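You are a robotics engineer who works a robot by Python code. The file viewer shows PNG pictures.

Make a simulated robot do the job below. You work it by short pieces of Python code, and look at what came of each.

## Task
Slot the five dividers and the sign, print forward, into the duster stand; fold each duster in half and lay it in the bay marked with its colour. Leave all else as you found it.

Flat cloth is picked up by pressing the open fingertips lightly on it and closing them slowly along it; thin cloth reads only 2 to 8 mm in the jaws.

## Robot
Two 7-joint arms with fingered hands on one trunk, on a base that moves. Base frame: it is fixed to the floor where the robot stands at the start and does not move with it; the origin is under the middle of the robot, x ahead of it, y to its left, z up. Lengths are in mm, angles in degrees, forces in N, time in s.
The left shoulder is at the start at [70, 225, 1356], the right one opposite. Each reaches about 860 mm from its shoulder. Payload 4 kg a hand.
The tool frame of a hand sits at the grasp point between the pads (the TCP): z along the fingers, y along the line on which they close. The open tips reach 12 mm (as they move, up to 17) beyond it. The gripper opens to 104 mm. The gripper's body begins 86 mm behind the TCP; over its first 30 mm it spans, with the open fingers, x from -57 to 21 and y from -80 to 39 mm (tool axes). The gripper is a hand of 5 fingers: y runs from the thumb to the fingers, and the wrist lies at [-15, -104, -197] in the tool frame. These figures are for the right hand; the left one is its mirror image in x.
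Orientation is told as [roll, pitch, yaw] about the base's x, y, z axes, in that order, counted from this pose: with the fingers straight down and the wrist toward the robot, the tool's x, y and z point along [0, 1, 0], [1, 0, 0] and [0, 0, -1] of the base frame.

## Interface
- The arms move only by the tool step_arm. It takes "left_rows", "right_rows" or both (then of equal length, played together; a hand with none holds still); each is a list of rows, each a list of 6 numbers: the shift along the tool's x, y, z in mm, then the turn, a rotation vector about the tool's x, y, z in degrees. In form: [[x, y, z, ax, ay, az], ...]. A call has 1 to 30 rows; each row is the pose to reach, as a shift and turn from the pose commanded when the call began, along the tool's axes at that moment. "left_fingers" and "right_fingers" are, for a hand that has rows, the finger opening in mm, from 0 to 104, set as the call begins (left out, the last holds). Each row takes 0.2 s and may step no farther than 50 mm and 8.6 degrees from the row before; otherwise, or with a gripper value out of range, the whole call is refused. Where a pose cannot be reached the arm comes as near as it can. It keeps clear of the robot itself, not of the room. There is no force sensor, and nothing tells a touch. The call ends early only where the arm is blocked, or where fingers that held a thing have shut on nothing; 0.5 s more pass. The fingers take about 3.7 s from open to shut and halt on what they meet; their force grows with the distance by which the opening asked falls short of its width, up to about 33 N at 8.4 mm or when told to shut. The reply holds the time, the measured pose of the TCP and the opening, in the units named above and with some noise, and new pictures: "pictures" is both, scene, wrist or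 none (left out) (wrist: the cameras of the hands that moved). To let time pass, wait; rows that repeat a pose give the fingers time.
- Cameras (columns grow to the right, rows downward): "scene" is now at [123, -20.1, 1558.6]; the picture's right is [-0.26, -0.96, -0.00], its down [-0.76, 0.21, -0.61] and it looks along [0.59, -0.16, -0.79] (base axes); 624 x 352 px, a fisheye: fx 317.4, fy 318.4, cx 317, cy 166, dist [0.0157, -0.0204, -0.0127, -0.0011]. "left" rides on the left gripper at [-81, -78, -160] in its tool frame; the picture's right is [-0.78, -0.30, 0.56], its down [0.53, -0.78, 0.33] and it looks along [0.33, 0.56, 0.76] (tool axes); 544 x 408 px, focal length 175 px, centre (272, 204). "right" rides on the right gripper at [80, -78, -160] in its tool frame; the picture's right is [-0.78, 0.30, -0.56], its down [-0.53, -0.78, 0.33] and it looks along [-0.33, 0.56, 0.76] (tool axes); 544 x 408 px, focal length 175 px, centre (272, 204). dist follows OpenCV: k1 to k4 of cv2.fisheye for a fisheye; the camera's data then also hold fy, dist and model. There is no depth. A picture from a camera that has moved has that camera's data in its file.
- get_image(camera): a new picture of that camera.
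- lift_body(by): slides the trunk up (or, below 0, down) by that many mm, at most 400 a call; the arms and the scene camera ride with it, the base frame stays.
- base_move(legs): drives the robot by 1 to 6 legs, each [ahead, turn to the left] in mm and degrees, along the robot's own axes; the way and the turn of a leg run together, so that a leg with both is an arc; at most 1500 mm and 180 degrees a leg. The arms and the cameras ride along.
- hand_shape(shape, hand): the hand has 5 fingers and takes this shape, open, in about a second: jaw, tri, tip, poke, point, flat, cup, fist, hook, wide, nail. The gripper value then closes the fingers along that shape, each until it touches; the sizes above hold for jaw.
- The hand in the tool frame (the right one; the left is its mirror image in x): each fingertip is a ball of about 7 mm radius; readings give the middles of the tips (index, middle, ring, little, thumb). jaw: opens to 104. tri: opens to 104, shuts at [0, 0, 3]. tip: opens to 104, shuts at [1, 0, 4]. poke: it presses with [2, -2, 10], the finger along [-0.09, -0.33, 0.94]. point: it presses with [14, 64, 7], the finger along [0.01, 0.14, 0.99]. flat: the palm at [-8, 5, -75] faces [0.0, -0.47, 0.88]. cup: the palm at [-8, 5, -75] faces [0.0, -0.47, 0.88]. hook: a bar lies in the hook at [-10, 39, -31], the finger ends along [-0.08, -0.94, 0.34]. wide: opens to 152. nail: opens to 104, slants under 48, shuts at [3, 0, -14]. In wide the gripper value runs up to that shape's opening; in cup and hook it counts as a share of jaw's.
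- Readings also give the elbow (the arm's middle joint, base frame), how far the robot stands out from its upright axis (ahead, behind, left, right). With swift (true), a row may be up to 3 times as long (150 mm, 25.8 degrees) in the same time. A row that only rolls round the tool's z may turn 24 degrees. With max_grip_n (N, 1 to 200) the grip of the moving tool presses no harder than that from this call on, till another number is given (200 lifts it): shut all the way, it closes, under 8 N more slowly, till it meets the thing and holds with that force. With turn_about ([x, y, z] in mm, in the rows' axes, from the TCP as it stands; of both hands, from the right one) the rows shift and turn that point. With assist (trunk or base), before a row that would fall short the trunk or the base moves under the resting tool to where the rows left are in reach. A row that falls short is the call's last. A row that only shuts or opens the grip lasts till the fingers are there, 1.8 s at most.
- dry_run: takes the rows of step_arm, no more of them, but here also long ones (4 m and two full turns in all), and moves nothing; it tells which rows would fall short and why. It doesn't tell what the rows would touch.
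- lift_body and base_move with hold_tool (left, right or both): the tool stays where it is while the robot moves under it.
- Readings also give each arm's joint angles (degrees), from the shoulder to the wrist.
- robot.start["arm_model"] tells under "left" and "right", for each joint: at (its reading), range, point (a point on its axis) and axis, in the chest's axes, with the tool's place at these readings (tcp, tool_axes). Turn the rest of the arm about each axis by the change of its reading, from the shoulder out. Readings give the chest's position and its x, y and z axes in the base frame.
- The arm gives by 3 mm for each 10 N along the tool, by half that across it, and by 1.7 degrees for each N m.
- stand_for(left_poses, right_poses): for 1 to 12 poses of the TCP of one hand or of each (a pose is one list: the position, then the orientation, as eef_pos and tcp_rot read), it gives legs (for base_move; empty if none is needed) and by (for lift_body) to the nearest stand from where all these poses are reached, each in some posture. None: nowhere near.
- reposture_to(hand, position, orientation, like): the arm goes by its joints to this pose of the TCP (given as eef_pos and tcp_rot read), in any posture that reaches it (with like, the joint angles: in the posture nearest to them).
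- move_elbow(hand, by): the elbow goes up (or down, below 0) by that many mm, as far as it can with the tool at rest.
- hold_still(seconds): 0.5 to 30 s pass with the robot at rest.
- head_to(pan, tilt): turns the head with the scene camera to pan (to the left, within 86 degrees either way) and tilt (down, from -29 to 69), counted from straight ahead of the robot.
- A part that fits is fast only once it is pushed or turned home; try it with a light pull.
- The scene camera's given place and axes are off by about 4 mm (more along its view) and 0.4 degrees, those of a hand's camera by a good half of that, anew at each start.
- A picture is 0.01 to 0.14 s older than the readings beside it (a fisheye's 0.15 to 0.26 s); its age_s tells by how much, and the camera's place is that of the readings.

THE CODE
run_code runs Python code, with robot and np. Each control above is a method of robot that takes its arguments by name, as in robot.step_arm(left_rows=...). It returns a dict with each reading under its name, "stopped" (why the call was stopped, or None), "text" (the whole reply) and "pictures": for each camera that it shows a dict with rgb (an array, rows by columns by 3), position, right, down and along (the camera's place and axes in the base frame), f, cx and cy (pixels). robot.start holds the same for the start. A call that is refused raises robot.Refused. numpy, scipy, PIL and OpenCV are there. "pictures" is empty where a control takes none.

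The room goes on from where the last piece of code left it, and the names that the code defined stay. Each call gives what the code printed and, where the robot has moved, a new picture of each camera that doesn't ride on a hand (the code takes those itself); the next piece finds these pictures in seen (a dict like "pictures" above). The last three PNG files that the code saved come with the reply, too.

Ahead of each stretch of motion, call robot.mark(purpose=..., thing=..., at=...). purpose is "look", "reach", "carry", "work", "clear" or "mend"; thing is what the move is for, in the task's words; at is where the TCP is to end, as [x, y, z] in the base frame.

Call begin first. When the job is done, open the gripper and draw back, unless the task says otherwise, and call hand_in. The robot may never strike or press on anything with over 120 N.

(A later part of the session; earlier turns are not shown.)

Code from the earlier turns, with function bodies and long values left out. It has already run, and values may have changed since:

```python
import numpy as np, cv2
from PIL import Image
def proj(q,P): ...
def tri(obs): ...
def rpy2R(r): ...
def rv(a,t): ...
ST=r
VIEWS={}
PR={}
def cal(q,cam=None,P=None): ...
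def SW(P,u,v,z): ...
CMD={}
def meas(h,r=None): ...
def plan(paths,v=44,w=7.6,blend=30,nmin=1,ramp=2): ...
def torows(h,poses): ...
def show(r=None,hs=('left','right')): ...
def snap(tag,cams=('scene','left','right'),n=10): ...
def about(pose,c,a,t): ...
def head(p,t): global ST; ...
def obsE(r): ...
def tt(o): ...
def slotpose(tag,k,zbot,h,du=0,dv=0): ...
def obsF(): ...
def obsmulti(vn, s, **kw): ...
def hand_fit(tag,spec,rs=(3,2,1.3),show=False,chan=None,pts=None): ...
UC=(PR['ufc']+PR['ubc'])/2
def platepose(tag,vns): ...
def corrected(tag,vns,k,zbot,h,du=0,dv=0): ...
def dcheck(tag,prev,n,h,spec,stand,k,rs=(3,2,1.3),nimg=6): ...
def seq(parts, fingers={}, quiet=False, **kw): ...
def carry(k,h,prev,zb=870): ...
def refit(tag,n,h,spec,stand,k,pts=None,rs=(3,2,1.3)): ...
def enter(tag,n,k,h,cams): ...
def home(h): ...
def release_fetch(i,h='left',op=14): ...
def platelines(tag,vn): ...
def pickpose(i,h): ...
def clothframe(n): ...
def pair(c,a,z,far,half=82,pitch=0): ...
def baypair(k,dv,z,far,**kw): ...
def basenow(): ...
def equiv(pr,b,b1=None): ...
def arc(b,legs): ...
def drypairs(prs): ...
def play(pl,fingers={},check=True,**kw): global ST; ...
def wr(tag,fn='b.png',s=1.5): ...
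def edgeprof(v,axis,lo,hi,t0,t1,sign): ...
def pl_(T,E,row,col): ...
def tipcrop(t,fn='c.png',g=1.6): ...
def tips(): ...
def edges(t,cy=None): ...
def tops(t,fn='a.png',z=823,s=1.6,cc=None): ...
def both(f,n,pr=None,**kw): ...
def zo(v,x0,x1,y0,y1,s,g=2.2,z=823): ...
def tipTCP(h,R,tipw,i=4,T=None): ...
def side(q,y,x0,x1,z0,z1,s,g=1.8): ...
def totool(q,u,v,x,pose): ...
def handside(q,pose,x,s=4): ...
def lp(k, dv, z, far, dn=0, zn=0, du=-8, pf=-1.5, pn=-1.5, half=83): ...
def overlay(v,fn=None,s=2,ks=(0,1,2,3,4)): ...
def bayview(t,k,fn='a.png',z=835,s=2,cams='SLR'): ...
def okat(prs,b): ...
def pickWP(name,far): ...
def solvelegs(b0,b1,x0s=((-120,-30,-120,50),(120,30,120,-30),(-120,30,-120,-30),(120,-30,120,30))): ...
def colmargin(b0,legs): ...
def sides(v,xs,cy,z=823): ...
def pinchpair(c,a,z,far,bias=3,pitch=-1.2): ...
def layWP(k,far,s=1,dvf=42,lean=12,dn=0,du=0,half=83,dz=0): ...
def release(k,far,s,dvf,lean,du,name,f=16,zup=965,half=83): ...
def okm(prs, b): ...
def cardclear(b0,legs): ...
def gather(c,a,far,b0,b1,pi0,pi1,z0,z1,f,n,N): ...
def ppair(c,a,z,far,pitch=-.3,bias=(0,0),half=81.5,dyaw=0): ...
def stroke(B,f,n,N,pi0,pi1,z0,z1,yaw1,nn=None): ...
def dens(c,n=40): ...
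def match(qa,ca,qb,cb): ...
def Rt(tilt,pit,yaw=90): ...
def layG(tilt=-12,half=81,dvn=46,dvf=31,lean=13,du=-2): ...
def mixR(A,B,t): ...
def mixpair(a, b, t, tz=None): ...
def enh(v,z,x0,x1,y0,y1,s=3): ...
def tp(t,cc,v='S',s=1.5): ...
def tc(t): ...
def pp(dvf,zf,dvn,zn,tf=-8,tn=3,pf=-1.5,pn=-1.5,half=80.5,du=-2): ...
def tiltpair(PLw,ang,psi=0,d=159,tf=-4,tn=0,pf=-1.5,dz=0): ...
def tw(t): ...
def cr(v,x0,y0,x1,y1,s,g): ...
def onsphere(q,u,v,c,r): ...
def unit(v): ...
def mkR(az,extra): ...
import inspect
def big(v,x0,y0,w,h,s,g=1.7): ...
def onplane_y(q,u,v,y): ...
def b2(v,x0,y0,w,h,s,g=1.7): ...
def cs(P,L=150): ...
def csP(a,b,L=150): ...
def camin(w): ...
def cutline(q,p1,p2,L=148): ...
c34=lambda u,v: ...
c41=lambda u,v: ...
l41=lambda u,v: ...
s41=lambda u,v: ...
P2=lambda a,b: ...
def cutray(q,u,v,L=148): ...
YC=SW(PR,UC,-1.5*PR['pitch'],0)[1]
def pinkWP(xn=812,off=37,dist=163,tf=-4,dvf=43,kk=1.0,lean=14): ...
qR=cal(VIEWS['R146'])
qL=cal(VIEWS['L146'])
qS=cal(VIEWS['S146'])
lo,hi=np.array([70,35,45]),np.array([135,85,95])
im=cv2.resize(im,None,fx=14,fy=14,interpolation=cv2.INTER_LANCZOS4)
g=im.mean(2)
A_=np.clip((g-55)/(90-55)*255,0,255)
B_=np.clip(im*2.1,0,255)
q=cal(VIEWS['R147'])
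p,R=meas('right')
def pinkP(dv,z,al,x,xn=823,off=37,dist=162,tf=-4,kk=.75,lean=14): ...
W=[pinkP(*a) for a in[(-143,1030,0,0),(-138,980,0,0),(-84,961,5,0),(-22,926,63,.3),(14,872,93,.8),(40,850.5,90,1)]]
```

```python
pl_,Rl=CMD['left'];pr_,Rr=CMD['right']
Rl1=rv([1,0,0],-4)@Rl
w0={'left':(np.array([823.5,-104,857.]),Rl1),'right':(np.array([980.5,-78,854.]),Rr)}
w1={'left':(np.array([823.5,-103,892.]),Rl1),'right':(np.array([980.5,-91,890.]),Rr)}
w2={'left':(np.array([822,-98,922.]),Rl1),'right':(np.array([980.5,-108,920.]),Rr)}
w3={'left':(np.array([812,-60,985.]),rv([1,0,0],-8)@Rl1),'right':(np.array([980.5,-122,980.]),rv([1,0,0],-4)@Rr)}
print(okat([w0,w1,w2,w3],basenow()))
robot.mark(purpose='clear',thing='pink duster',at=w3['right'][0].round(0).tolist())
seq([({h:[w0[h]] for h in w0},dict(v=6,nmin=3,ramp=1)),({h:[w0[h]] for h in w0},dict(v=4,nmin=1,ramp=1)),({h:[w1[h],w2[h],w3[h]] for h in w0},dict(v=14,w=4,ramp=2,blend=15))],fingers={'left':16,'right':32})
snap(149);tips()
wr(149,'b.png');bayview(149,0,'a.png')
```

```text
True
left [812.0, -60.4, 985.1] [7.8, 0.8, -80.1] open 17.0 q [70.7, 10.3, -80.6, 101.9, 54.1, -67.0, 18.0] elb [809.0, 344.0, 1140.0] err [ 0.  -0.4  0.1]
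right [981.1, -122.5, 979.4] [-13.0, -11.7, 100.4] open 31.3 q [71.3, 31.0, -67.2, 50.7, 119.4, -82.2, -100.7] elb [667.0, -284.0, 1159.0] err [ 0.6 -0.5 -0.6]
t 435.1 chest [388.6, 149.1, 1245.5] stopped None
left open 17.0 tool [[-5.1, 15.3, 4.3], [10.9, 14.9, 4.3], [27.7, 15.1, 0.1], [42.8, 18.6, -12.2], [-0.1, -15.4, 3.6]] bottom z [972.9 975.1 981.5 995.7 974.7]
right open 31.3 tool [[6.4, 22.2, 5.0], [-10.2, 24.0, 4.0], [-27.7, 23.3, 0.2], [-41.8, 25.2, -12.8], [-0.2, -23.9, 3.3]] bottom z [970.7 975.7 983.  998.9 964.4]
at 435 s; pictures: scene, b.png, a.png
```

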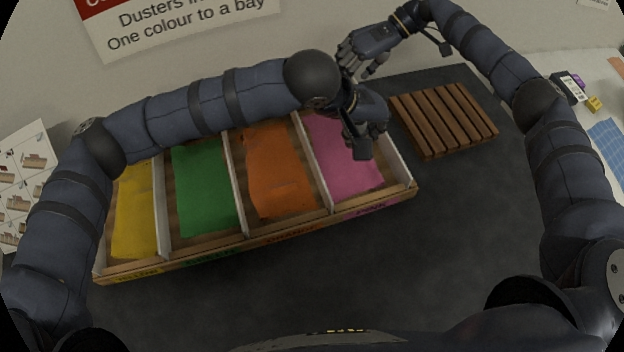

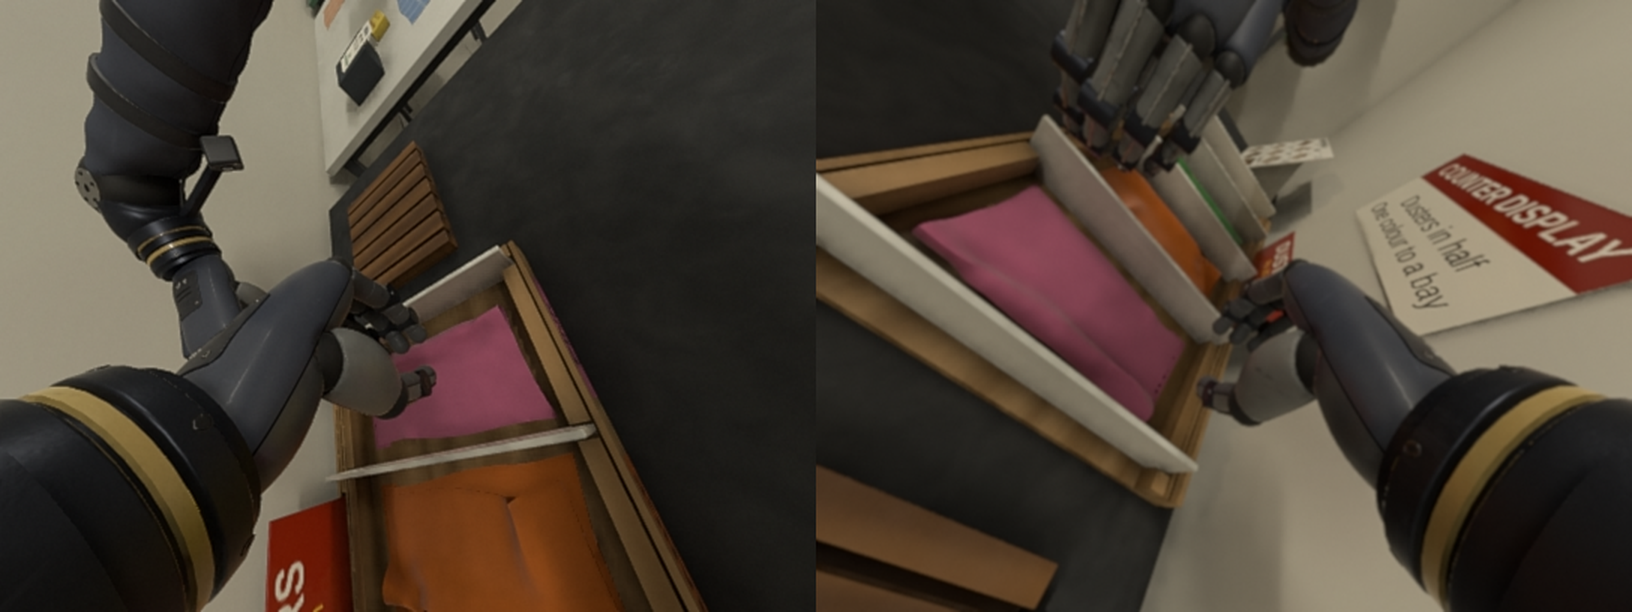

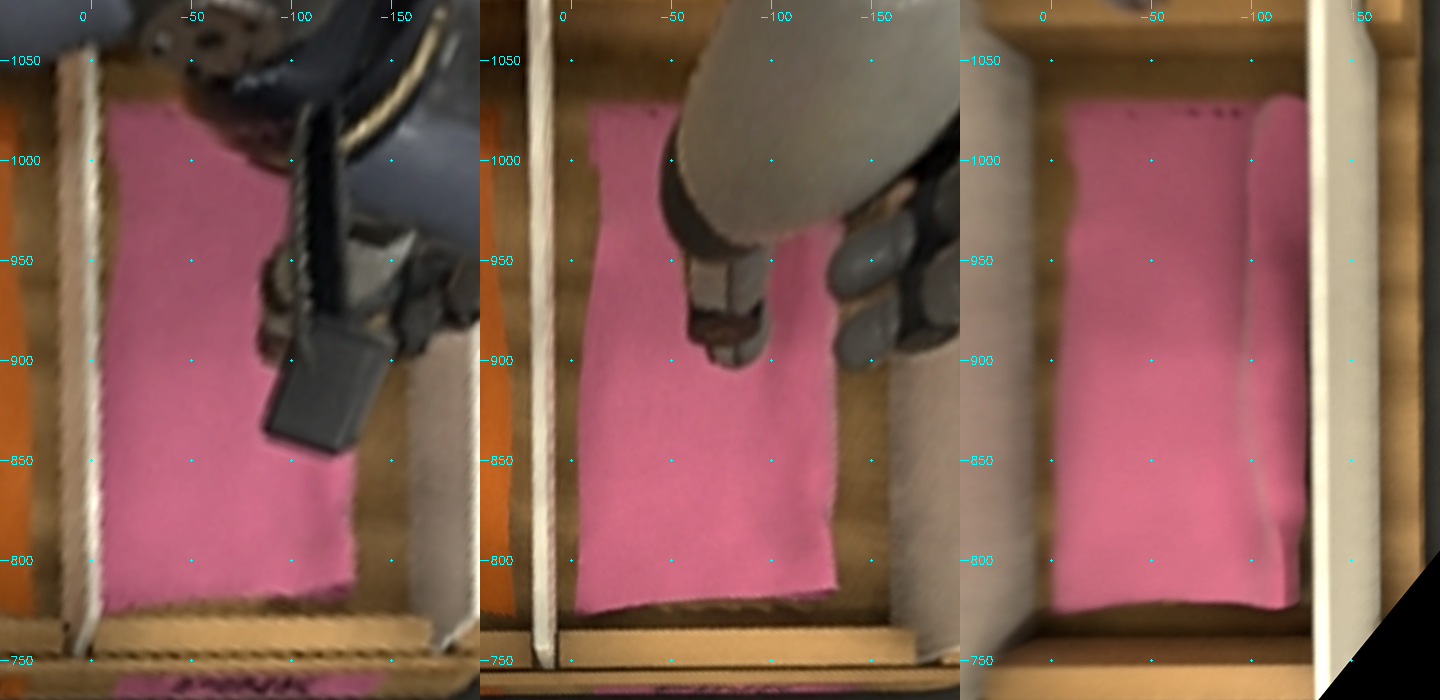

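```python
show()
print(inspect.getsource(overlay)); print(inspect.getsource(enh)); print(PR.keys())
snap(150,n=30)
Image.fromarray(big('R150',40,100,240,210,6,1.9)).save('a.png')
Image.fromarray(big('L150',215,150,200,190,7,1.9)).save('b.png')
```

```text
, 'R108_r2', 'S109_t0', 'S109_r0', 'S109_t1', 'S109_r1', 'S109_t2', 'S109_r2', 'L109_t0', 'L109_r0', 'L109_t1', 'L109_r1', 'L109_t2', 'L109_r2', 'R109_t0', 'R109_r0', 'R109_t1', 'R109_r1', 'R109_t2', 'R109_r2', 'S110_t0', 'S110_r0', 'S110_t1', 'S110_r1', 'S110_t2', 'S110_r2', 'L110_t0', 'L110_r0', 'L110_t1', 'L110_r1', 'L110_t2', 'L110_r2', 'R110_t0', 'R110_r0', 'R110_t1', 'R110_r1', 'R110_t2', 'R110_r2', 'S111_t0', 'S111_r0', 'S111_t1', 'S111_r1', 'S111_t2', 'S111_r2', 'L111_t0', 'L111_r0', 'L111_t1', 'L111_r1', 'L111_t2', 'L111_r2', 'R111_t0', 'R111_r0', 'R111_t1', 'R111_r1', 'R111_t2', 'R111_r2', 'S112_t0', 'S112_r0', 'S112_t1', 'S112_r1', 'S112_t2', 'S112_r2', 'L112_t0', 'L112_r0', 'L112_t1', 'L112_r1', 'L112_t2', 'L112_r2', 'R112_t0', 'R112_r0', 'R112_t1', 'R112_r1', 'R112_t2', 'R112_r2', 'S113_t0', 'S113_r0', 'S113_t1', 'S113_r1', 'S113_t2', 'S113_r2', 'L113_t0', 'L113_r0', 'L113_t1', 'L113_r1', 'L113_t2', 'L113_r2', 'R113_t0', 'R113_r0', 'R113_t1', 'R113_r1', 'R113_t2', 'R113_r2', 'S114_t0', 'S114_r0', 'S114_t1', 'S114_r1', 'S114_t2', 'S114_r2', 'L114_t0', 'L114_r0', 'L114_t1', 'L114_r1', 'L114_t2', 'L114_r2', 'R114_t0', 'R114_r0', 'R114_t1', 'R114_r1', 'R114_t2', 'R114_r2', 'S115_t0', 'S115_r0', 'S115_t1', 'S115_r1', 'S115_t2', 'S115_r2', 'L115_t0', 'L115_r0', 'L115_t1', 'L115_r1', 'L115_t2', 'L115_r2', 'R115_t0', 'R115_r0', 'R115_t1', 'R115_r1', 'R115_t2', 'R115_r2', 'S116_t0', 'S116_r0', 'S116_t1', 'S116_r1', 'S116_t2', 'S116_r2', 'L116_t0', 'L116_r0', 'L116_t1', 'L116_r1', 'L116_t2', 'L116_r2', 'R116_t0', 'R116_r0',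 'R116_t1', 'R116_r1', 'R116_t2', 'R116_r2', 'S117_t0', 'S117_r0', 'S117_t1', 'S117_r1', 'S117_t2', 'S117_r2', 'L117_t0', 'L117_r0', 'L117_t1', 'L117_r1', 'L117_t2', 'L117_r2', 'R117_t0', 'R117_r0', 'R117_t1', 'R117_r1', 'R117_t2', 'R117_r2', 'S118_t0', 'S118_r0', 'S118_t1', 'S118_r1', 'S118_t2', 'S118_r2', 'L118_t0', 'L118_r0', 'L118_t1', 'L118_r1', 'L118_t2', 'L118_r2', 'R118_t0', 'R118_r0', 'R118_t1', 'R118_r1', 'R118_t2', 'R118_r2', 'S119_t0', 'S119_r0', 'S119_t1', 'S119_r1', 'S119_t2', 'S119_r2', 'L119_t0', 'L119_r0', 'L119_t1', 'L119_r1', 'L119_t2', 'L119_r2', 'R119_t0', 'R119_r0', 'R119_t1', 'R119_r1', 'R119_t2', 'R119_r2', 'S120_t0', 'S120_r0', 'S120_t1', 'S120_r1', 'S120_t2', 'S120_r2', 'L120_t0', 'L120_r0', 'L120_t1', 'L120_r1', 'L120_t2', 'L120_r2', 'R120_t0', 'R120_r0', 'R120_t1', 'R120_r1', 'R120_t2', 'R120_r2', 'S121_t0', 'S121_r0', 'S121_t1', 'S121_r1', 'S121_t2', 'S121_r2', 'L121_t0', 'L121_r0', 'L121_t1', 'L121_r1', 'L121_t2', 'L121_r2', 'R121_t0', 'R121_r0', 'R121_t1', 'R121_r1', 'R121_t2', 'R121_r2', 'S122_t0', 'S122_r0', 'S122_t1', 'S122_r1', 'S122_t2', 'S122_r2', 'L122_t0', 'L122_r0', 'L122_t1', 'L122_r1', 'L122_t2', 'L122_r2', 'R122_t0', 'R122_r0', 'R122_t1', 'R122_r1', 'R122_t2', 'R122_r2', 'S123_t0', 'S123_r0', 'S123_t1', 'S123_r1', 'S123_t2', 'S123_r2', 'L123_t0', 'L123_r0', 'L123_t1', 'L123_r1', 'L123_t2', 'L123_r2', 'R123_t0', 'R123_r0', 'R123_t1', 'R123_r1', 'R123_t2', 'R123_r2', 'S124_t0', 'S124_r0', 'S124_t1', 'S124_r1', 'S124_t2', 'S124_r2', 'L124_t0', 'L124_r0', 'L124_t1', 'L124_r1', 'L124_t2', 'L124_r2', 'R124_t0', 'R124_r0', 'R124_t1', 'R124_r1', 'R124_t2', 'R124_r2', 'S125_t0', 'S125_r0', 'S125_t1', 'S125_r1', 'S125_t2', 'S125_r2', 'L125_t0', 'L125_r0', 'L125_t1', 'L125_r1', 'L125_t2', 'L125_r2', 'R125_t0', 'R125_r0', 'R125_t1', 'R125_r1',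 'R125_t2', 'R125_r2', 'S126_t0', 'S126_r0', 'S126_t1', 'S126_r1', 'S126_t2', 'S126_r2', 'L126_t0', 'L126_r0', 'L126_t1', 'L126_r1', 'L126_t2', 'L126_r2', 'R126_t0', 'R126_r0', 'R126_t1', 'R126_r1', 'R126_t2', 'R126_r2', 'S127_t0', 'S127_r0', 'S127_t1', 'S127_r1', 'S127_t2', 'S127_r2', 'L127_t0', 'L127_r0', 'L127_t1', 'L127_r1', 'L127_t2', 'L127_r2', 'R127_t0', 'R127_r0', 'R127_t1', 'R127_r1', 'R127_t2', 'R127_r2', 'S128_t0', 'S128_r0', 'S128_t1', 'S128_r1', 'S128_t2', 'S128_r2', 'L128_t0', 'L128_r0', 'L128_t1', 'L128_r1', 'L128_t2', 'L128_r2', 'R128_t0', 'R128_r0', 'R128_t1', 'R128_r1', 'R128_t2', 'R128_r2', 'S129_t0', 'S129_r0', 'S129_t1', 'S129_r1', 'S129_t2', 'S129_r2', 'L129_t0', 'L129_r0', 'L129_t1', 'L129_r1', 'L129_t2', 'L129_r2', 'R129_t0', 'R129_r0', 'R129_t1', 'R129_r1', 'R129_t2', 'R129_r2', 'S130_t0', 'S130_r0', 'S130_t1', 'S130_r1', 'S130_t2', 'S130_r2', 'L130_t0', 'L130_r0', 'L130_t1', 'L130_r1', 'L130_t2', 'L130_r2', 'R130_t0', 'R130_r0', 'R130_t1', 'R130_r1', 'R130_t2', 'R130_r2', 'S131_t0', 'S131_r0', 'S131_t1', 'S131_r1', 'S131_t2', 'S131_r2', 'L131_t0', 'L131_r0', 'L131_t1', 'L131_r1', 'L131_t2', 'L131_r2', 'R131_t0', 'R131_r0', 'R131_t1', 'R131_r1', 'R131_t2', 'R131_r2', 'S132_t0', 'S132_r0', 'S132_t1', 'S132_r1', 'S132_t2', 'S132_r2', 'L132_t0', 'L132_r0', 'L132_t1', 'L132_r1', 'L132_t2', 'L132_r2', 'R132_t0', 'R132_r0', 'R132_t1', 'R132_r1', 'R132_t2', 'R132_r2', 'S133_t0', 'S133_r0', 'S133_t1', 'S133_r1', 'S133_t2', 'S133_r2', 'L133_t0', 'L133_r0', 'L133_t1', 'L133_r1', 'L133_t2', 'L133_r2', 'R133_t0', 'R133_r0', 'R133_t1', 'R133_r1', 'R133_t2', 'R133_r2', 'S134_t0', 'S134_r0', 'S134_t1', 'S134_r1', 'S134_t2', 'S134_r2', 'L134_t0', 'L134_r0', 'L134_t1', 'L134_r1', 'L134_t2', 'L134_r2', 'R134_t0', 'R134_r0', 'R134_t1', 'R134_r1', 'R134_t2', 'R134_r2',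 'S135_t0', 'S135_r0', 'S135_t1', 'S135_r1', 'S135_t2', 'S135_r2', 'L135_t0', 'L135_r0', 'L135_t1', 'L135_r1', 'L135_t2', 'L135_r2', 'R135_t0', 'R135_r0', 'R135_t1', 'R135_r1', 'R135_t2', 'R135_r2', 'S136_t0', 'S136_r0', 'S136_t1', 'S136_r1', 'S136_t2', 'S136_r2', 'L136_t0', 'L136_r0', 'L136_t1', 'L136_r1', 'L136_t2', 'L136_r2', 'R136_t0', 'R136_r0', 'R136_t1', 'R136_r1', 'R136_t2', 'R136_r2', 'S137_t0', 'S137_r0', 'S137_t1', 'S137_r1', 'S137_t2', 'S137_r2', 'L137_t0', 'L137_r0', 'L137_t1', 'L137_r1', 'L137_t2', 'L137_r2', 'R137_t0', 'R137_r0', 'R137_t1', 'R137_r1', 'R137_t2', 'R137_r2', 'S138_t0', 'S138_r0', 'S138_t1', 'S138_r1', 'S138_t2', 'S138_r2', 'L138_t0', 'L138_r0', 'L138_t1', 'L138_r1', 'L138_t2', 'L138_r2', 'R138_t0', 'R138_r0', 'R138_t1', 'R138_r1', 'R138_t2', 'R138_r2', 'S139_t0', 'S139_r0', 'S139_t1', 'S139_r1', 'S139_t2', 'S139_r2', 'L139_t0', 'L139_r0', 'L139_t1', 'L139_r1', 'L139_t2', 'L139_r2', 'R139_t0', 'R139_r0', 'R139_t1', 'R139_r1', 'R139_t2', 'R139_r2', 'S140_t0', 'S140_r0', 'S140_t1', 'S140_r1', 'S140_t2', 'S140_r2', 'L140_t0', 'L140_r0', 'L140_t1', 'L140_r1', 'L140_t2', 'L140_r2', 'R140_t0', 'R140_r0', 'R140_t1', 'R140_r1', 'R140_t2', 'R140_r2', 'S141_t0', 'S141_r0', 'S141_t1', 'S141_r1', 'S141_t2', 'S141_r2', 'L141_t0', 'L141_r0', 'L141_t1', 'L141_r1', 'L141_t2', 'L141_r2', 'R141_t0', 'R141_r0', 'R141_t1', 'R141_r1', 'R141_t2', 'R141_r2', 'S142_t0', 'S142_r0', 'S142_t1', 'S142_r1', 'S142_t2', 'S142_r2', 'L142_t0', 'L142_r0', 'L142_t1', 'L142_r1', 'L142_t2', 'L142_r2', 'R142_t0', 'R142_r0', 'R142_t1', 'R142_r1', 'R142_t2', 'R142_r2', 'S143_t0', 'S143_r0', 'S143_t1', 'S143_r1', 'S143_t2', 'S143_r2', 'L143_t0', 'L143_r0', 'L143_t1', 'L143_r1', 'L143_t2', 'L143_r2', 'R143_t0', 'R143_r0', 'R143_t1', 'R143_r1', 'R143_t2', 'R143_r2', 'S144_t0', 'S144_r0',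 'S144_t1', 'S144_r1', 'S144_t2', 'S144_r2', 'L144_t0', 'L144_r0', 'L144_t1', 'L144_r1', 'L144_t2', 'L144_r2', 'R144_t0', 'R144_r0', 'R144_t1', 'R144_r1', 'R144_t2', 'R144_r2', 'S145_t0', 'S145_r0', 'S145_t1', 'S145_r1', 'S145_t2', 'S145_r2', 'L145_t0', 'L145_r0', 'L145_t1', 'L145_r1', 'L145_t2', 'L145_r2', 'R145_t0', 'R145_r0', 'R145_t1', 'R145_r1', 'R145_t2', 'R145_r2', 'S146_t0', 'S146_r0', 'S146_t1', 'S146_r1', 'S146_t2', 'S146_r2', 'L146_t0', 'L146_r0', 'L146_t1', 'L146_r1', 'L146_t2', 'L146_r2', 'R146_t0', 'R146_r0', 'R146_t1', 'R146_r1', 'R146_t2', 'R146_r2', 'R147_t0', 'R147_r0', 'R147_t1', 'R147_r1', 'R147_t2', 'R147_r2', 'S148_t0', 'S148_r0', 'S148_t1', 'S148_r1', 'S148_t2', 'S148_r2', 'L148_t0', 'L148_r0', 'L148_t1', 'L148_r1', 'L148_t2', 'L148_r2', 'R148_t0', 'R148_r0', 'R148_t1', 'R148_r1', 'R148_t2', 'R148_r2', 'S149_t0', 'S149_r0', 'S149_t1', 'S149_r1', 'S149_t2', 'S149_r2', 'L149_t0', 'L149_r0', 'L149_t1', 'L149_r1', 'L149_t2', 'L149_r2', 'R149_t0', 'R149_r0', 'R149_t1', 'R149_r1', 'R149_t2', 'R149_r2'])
at 435 s; pictures: a.png, b.png
```

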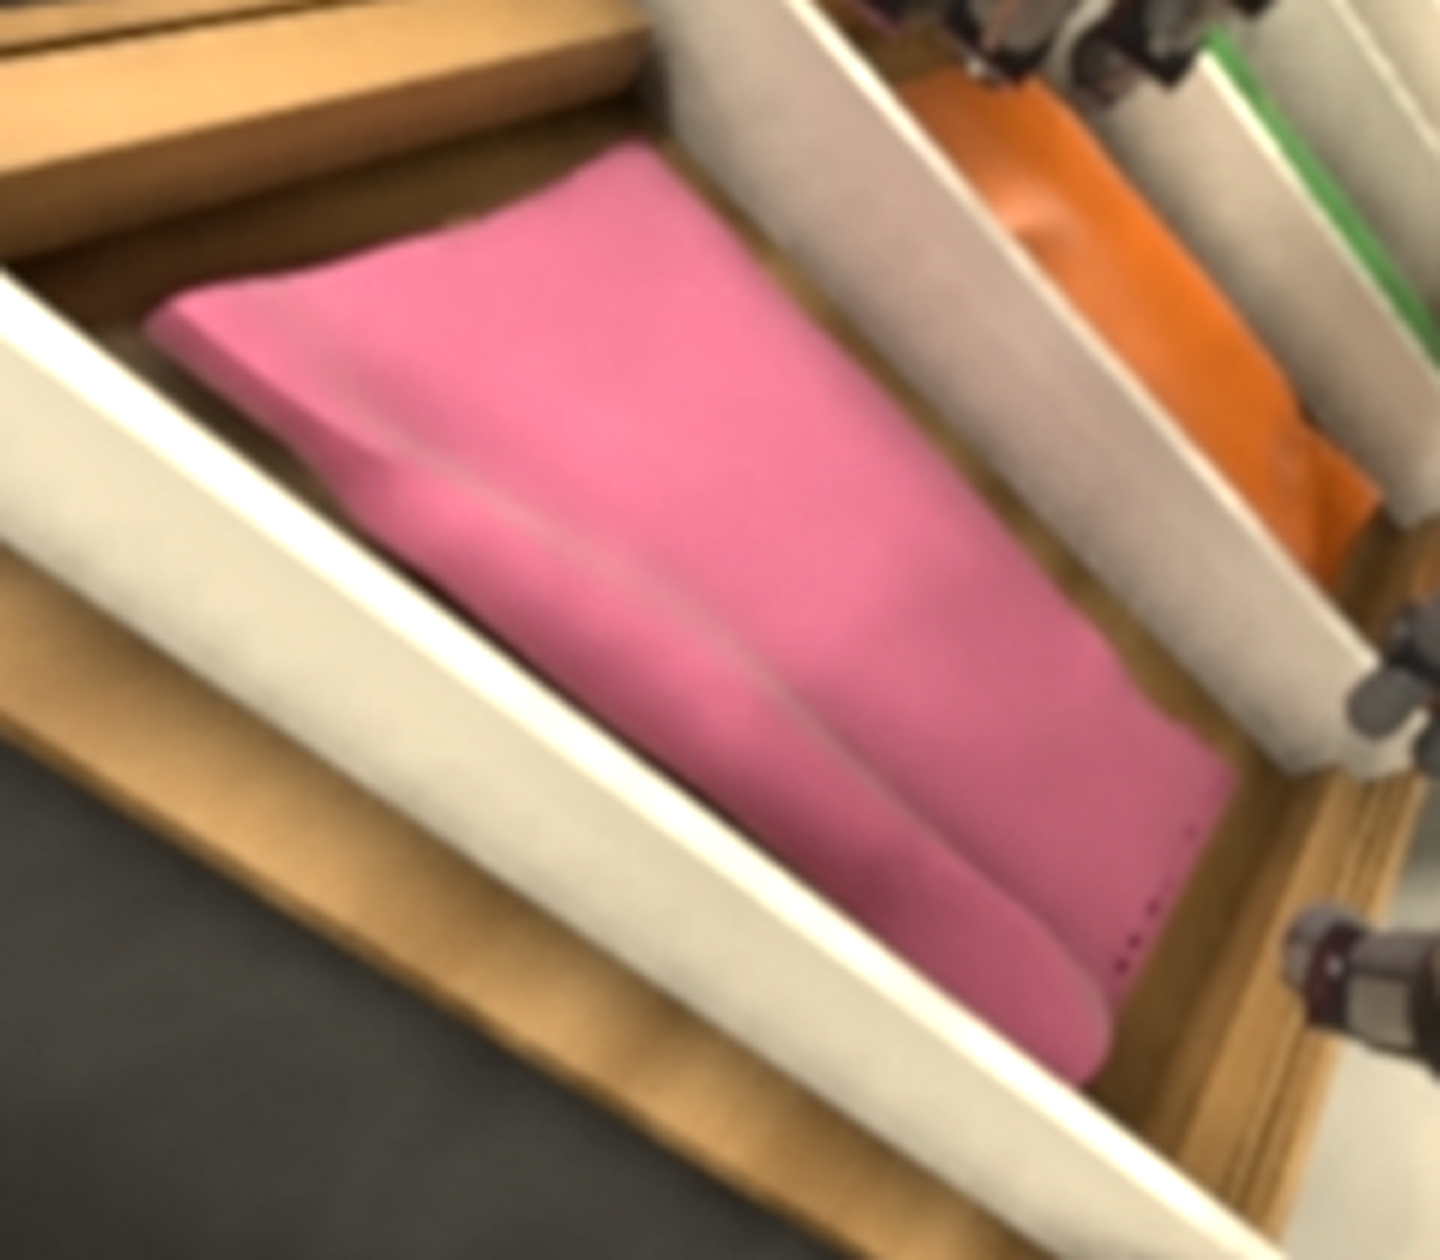

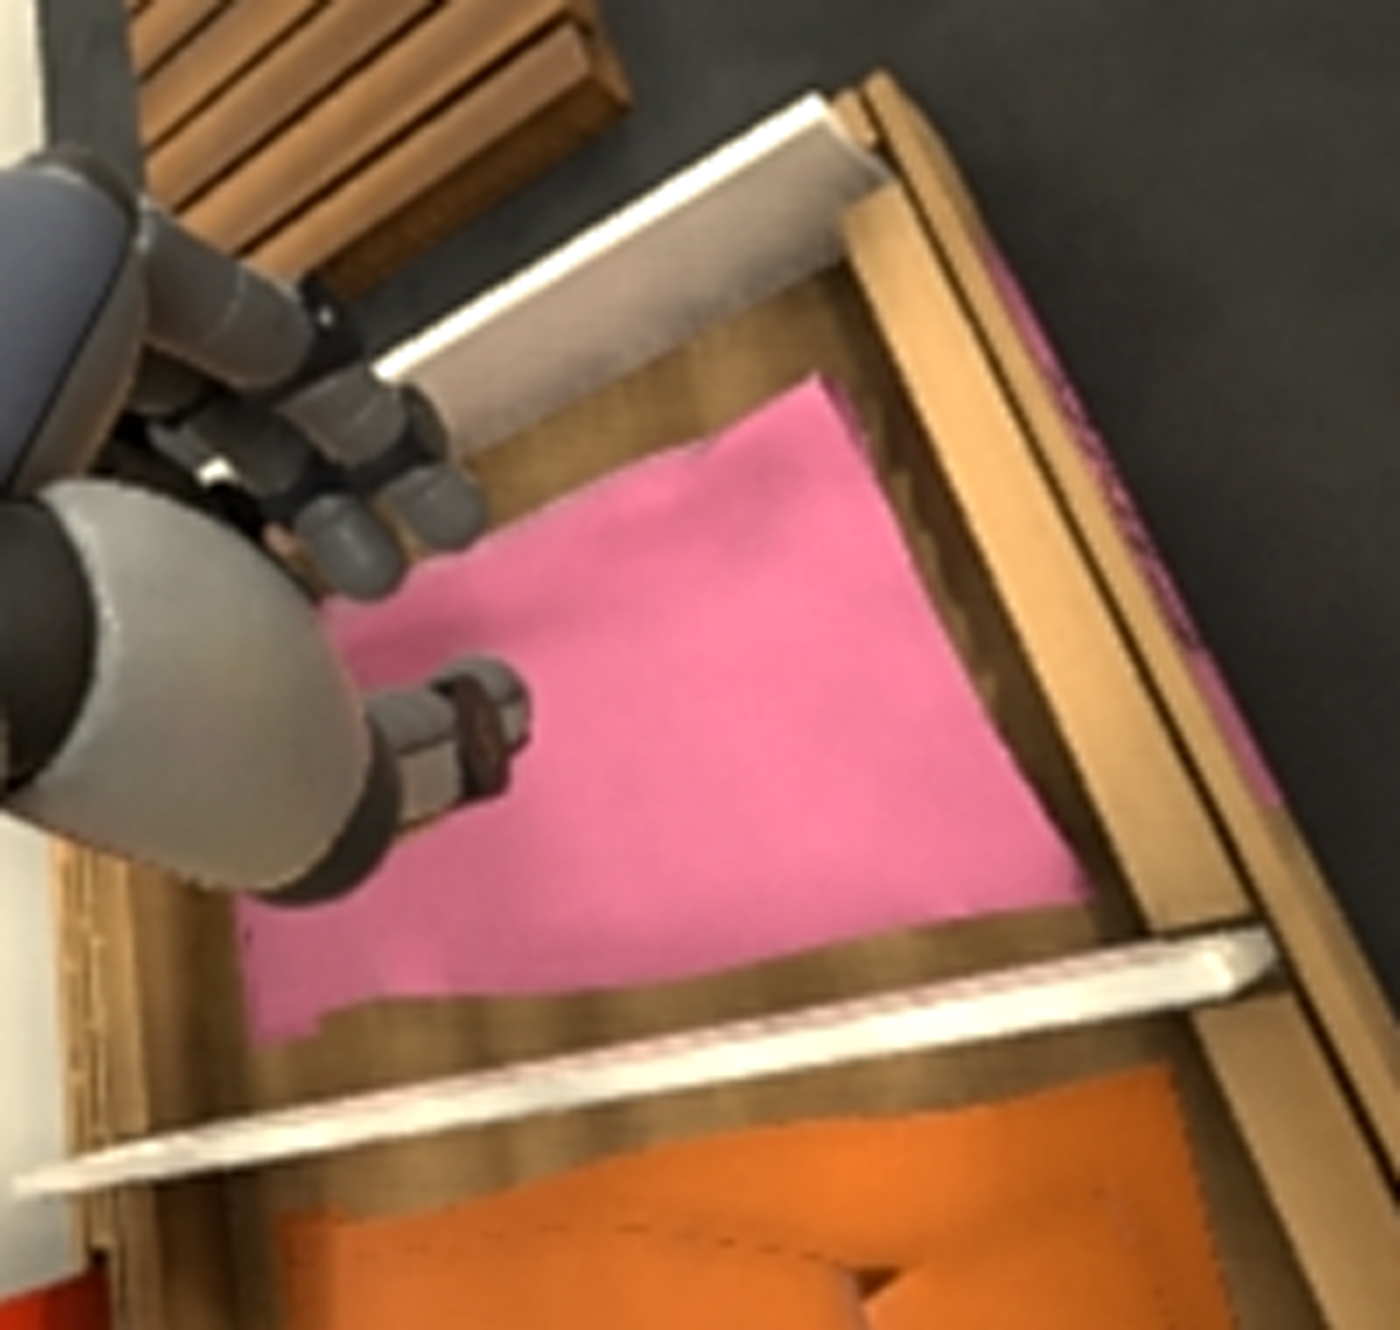

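```python
print({k:round(v,1) for k,v in PR.items() if not re.match(r'[SLR]\d',k)} if 're' in globals() else {k:round(v,1) for k,v in PR.items() if not (k[0] in 'SLR' and k[1:2].isdigit())})
print(robot.start['left_eef_pos'],robot.start['left_tcp_rot'],robot.start['right_eef_pos'],robot.start['right_tcp_rot'])
E1={'left':(np.array([770,110,1030.]),rpy2R((4,0,-70))),'right':(np.array([880,-150,1025.]),rpy2R((-8,-6,80)))}
E2={'left':(np.array([690,300,1050.]),rpy2R((0,0,-55))),'right':(np.array([720,-170,1050.]),rpy2R((0,0,50)))}
print(okat([E1,E2],basenow()))
```

```text
{'scene_t0': 1.8, 'scene_r0': -0.3, 'scene_t1': 0.8, 'scene_r1': -0.1, 'scene_t2': -0.8, 'scene_r2': 0.3, 'left_t0': -2.4, 'left_r0': -0.0, 'left_t1': 0.0, 'left_r1': 0.3, 'left_t2': 1.7, 'left_r2': 0.1, 'right_t0': 0.5, 'right_r0': -0.2, 'right_t1': -0.8, 'right_r1': -0.0, 'right_t2': -0.1, 'right_r2': 0.0, 'X0': 903.9, 'Y0': 188.5, 'psi': 0.5, 'pitch': 175.2, 'lw': 65.1, 'ul0': 94.2, 'ul1': 124.1, 'zf': 832.5, 'W': 372.7, 'ub': 191.4, 'zt': 852.7, 'uf': -171.0, 'zb': 822.0, 'flw': 63.0, 'fl0': 828.0, 'fl1': 858.0, 'flv': -0.0, 'tx0': -487.0, 'tx1': 211.0, 'tpsi': 0.6, 'd0x': 911.5, 'd0y': -271.8, 'd0a': 0.5, 'd1x': 911.7, 'd1y': -311.8, 'd1a': 0.5, 'd2x': 912.2, 'd2y': -351.6, 'd2a': 0.5, 'd3x': 912.4, 'd3y': -391.4, 'd3a': 0.7, 'd4x': 912.7, 'd4y': -432.0, 'd4a': 0.5, 'dzt': 895.0, 'dL': 159.3, 'dzb': 831.0, 'sx': 912.4, 'sy': -472.3, 'sa': 0.5, 'sl': -0.7, 'sL': 149.7, 'szt': 960.0, 'dth': 3.1, 'sH': 130.0, 'sth': 2.0, 'dH': 63.6, 'dLL': 159.4, 'dT': 3.0, 'a17.x': 1.0, 'a17.y': 0.4, 'a17.z': -12.3, 'a17.rx': 2.3, 'a17.ry': 1.0, 'a17.rz': 1.1, 'a18.x': 1.0, 'a18.y': 0.4, 'a18.z': -12.2, 'a18.rx': 3.1, 'a18.ry': 1.0, 'a18.rz': 1.7, 'zr': 860.6, 'ufo': -170.7, 'ufc': -163.8, 'ufi': -146.1, 'mw': 6.1, 'ubi':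 144.9, 'ubc': 162.1, 'sv': 0.2, 'a19.x': 1.2, 'a19.y': -0.0, 'a19.z': -12.9, 'a19.rx': 2.6, 'a19.ry': 1.1, 'a19.rz': 1.7, 'a20.x': 1.4, 'a20.y': 0.1, 'a20.z': -13.4, 'a20.rx': 2.6, 'a20.ry': 1.0, 'a20.rz': 1.7, 'a22.x': 1.6, 'a22.y': 1.0, 'a22.z': -12.6, 'a22.rx': 4.1, 'a22.ry': -1.3, 'a22.rz': 0.1, 'a23.x': 1.5, 'a23.y': 0.8, 'a23.z': -13.6, 'a23.rx': 3.7, 'a23.ry': -1.1, 'a23.rz': 0.2, 'a24.x': 1.6, 'a24.y': -0.2, 'a24.z': -13.8, 'a24.rx': 3.5, 'a24.ry': -1.2, 'a24.rz': -0.4, 'nom.x': 1.2, 'nom.y': 0.6, 'nom.z': -10.5, 'nom.rx': 3.5, 'nom.ry': 0.0, 'nom.rz': 0.9, 'a26.x': -1.1, 'a26.y': 0.5, 'a26.z': -10.4, 'a26.rx': 2.4, 'a26.ry': 2.3, 'a26.rz': -1.1, 'a27.x': 0.9, 'a27.y': -0.3, 'a27.z': -11.8, 'a27.rx': 1.7, 'a27.ry': 3.9, 'a27.rz': -0.6, 'a28.x': 1.5, 'a28.y': 0.5, 'a28.z': -10.4, 'a28.rx': 2.6, 'a28.ry': 0.9, 'a28.rz': -0.3, 'a29.x': 1.6, 'a29.y': -0.1, 'a29.z': -11.3, 'a29.rx': 2.3, 'a29.ry': 1.2, 'a29.rz': -0.5, 'a30.x': 1.2, 'a30.y': 0.1, 'a30.z': -11.4, 'a30.rx': 2.4, 'a30.ry': 1.4, 'a30.rz': -0.7, 'nomr.x': -0.5, 'nomr.y': 0.9, 'nomr.z': -14.5, 'nomr.rx': 3.0, 'nomr.ry': 0.4, 'nomr.rz': -1.5, 'a32.x': -2.0, 'a32.y': 0.9, 'a32.z': -13.9, 'a32.rx': 2.3, 'a32.ry': 0.0, 'a32.rz': -0.7, 'a33.x': -2.1, 'a33.y': 1.4, 'a33.z': -15.3, 'a33.rx': 4.5, 'a33.ry': -0.0, 'a33.rz': -2.7, 'a34.x': -2.2, 'a34.y': 1.2, 'a34.z': -14.0, 'a34.rx': 3.4, 'a34.ry': 0.9, 'a34.rz': -3.4, 'a35.x': -2.1, 'a35.y': 1.0, 'a35.z': -13.9, 'a35.rx': 3.3, 'a35.ry': 1.3, 'a35.rz': -3.5, 'a36.x': -2.1, 'a36.y': 1.1, 'a36.z': -14.3, 'a36.rx': 3.4, 'a36.ry': 1.2, 'a36.rz': -3.6, 'a37.x': -2.2, 'a37.y': 1.4, 'a37.z': -14.6, 'a37.rx': 3.8, 'a37.ry': 1.5, 'a37.rz': -3.8, 'a38.x': -0.7, 'a38.y': 0.7, 'a38.z': -14.5, 'a38.rx': 2.4, 'a38.ry': -0.0, 'a38.rz': 0.7, 'a39.x': -0.6, 'a39.y': -0.1, 'a39.z': -15.4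, 'a39.rx': 2.1, 'a39.ry': 0.2, 'a39.rz': 0.3, 'a40.x': -0.4, 'a40.y': 0.1, 'a40.z': -15.7, 'a40.rx': 2.3, 'a40.ry': -0.1, 'a40.rz': 0.2, 'a41.x': -0.2, 'a41.y': 0.2, 'a41.z': -16.0, 'a41.rx': 2.6, 'a41.ry': 0.0, 'a41.rz': 0.3}
[567.1, 45.6, 1078.7] [0.0, -0.1, 0.1] [310.8, -352.6, 1020.3] [0.0, 0.0, 0.0]
False
at 435 s; pictures: scene
```

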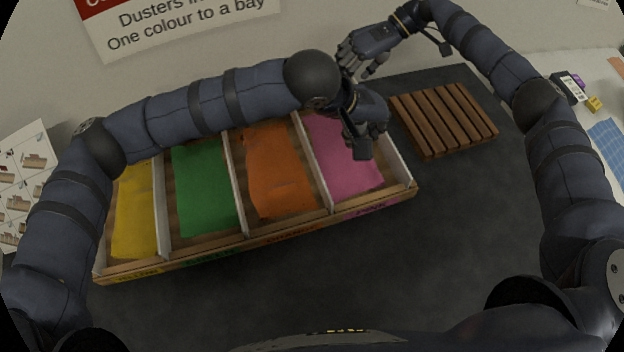

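```python
def dr(prs): return robot.dry_run(**{h+'_rows':torows(h,[p[h] for p in prs]) for h in('left','right')})['text']
print(dr([E1,E2])[:900])
for Lp,Ly in(((700,330,1060),-30),((720,380,1080),-20),((690,200,1060),-45),((730,300,1080),-40)):
    E1={'left':((CMD['left'][0]+Lp)/2+[20,-10,15],rpy2R((4,0,(-80+Ly)/2))),'right':(np.array([870,-165,1035.]),rpy2R((-6,-6,70)))}
    E2={'left':(np.array(Lp,float),rpy2R((0,0,Ly))),'right':(np.array([720,-200,1060.]),rpy2R((0,0,30)))}
    print(Lp,Ly,okat([E1,E2],basenow()))
```

```text
left hand would fall short: row 2 (row 2: joint 4 at its end (1 is at the shoulder); short by 151.0 mm and 11.0 degrees; the last pose is in reach with the trunk moved by -200.0 mm; with assist the robot looks for a place from which the rows are in reach)
left fingertips at the last pose, as now bent (base frame): [[694.0, 284.0, 1046.0], [707.0, 294.0, 1046.0], [721.0, 304.0, 1050.0], [735.0, 310.0, 1062.0], [681.0, 313.0, 1047.0]]
right fingertips at the last pose, as now bent (base frame): [[730.0, -149.0, 1046.0], [744.0, -159.0, 1046.0], [756.0, -171.0, 1050.0], [768.0, -178.0, 1062.0], [705.0, -189.0, 1047.0]]
(700, 330, 1060) -30 False
(720, 380, 1080) -20 False
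(690, 200, 1060) -45 False
(730, 300, 1080) -40 False
at 435 s; pictures: scene
```

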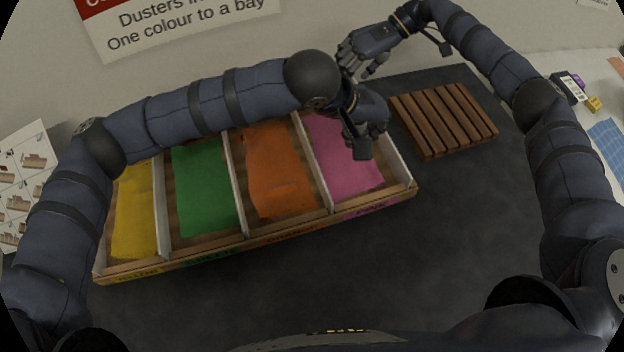

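```python
best=None
for Lp,Lr in(((670,20,1000),(0,0,-60)),((660,-10,1000),(0,0,-65)),((680,40,990),(0,0,-55)),((650,-40,1000),(0,0,-70))):
    E1={'left':((CMD['left'][0]+Lp)/2+[0,5,14],rpy2R((4,0,(-80+Lr[2])/2))),'right':(np.array([850,-195,1010.]),rpy2R((-6,-6,70)))}
    E2={'left':(np.array(Lp,float),rpy2R(Lr)),'right':(np.array([690,-260,1010.]),rpy2R((0,0,30)))}
    pl=plan({h:[E1[h],E2[h]] for h in E1},v=36,w=7,ramp=2)
    t=robot.dry_run(**{h+'_rows':torows(h,pl[h]) for h in pl})['text']
    print(Lp,Lr,len(pl['left']),t[:160].replace('\n',' | '))
    if best is None and 'every row is in reach' in t: best=(E1,E2)
```

```text
(670, 20, 1000) (0, 0, -60) 13 every row is in reach | left fingertips at the last pose, as now bent (base frame): [[672.0, 4.0, 996.0], [687.0, 12.0, 996.0], [702.0, 21.0, 1000.0], [716.0, 26.
(660, -10, 1000) (0, 0, -65) 13 every row is in reach | left fingertips at the last pose, as now bent (base frame): [[661.0, -26.0, 996.0], [676.0, -19.0, 996.0], [692.0, -12.0, 1000.0], [706.0,
(680, 40, 990) (0, 0, -55) 13 every row is in reach | left fingertips at the last pose, as now bent (base frame): [[684.0, 24.0, 986.0], [698.0, 34.0, 986.0], [712.0, 44.0, 990.0], [726.0, 50.
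(650, -40, 1000) (0, 0, -70) 13 every row is in reach | left fingertips at the last pose, as now bent (base frame): [[649.0, -56.0, 996.0], [665.0, -51.0, 996.0], [681.0, -45.0, 1000.0], [697.0,
at 435 s; pictures: scene
```

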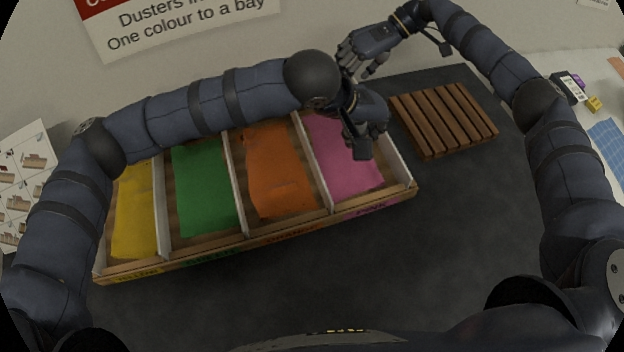

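```python
a=overlay('S150',s=4)[280:1200,300:1760];Image.fromarray(a).save('a.png')
Image.fromarray(np.hstack([overlay('L150',s=2)[250:816,330:900],overlay('R150',s=2)[100:666,0:700]])).save('b.png')
A_=VIEWS['S145']['rgb'].astype(float);B_=VIEWS['S150']['rgb'].astype(float)
Image.fromarray(cv2.resize(np.clip(128+2*(B_-A_),0,255).astype(np.uint8),None,fx=2.5,fy=2.5)).save('c.png')
```

```text
at 435 s; pictures: a.png, b.png, c.png
```

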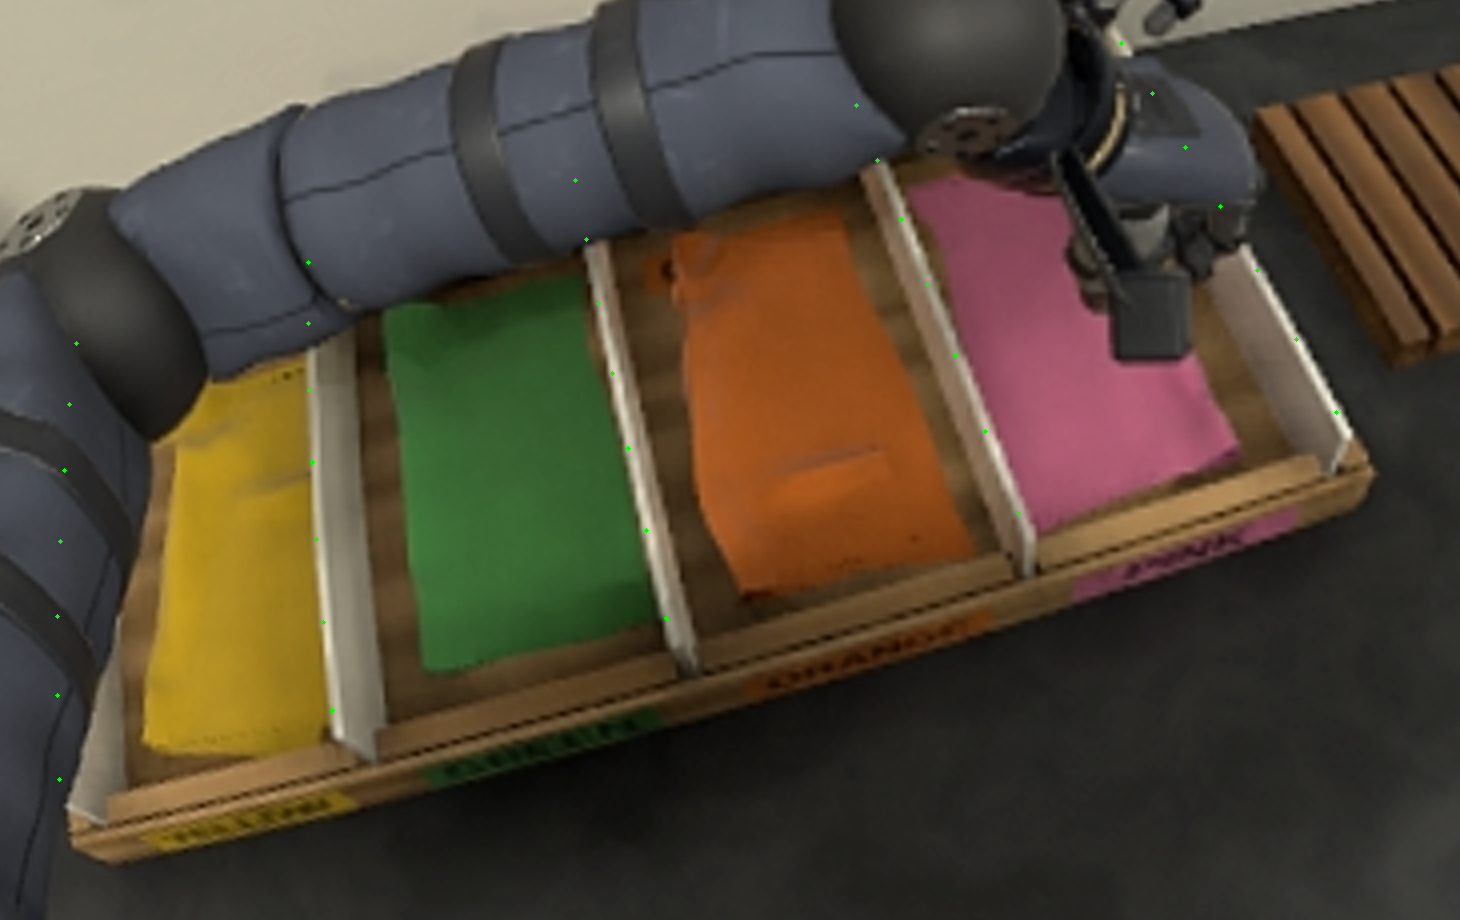

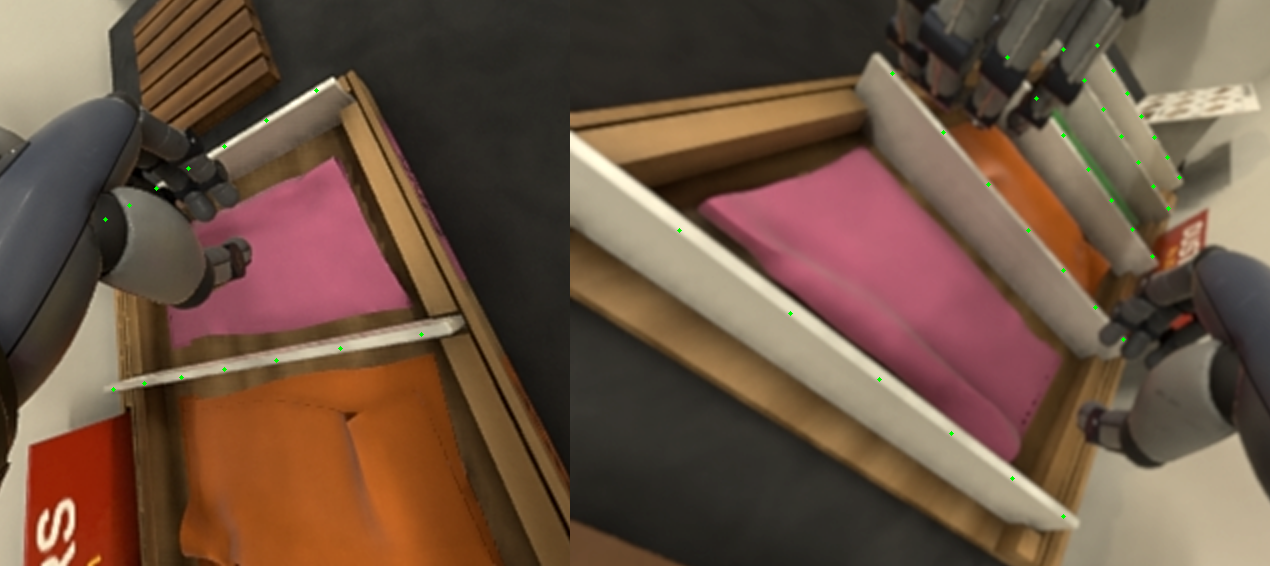

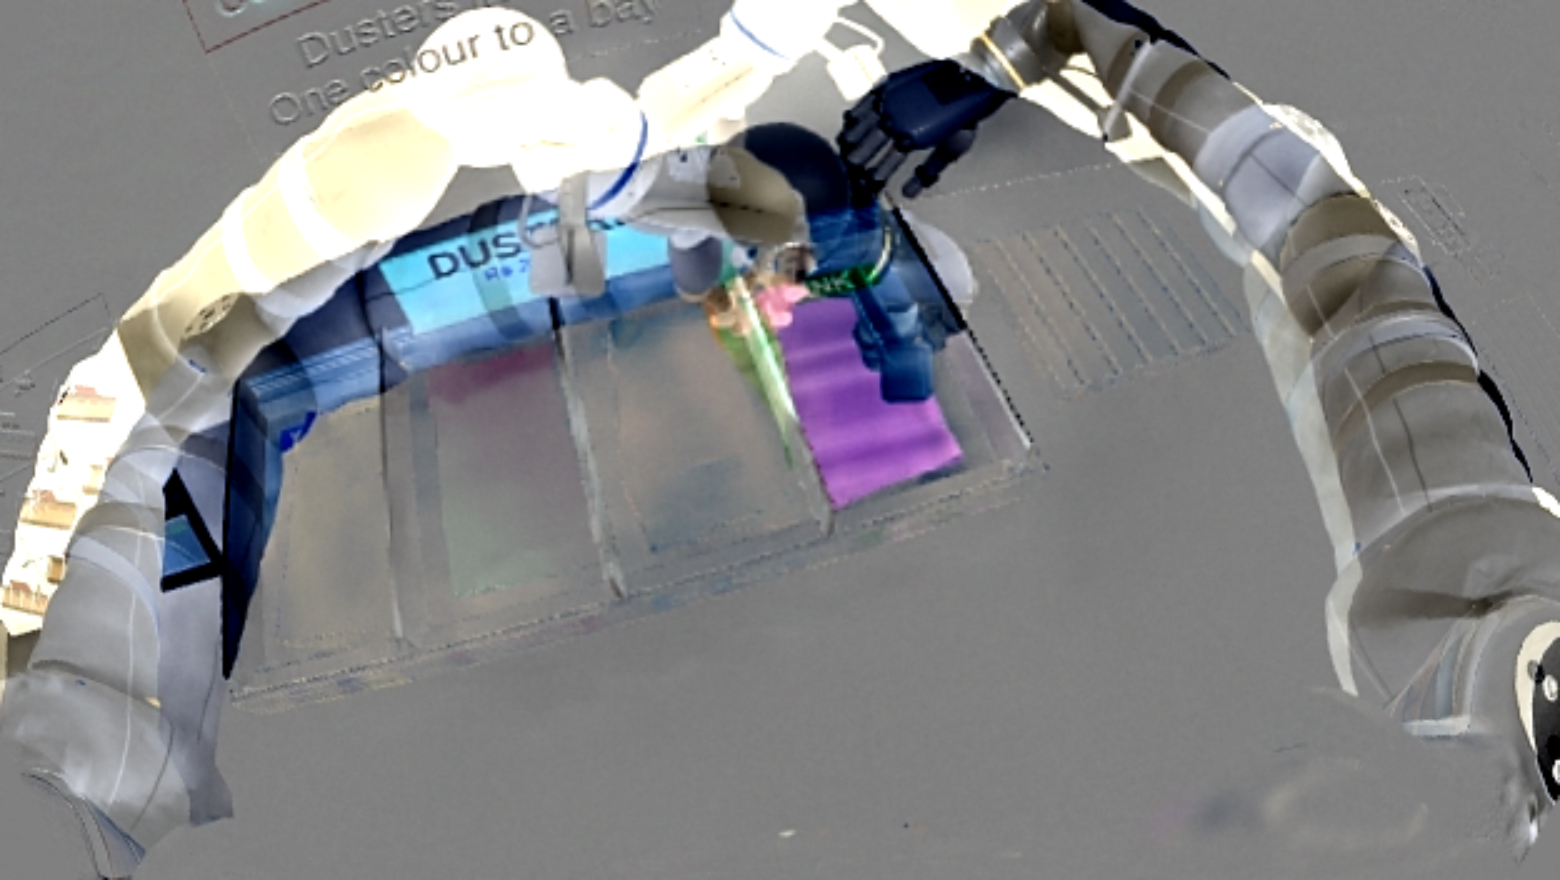

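```python
qS,qL,qR=[cal(VIEWS[k+'150']) for k in 'SLR']
def zoom(v,u,w,r=14,s=22): 
    im=big(v,int(u)-r,int(w)-r,2*r,2*r,s,1.25).copy();return im
pts=[('L150',332,165),('S150',412,179),('R150',253,311),('S150',353,77)]
Image.fromarray(np.vstack([np.hstack([zoom(*pts[0]),zoom(*pts[1])]),np.hstack([zoom(*pts[2]),zoom(*pts[3])])])).save('a.png')
# same check as before the lay, from the top edge's line
for nm,q in(('S145',cal(VIEWS['S145'])),('S150',qS),('L150',qL),('R150',qR)):
    print(nm,[proj(q,np.r_[SW(PR,UC+u,-2*PR['pitch'],0)[:2],897]).round(1).tolist() for u in(-159.4,159.4)])
```

```text
S145 [[411.9, 178.2], [352.8, 76.6]]
S150 [[411.8, 178.3], [352.8, 76.8]]
L150 [[331.2, 164.5], [213.7, 236.6]]
R150 [[-42.8, 92.3], [253.0, 312.8]]
at 435 s; pictures: a.png
```

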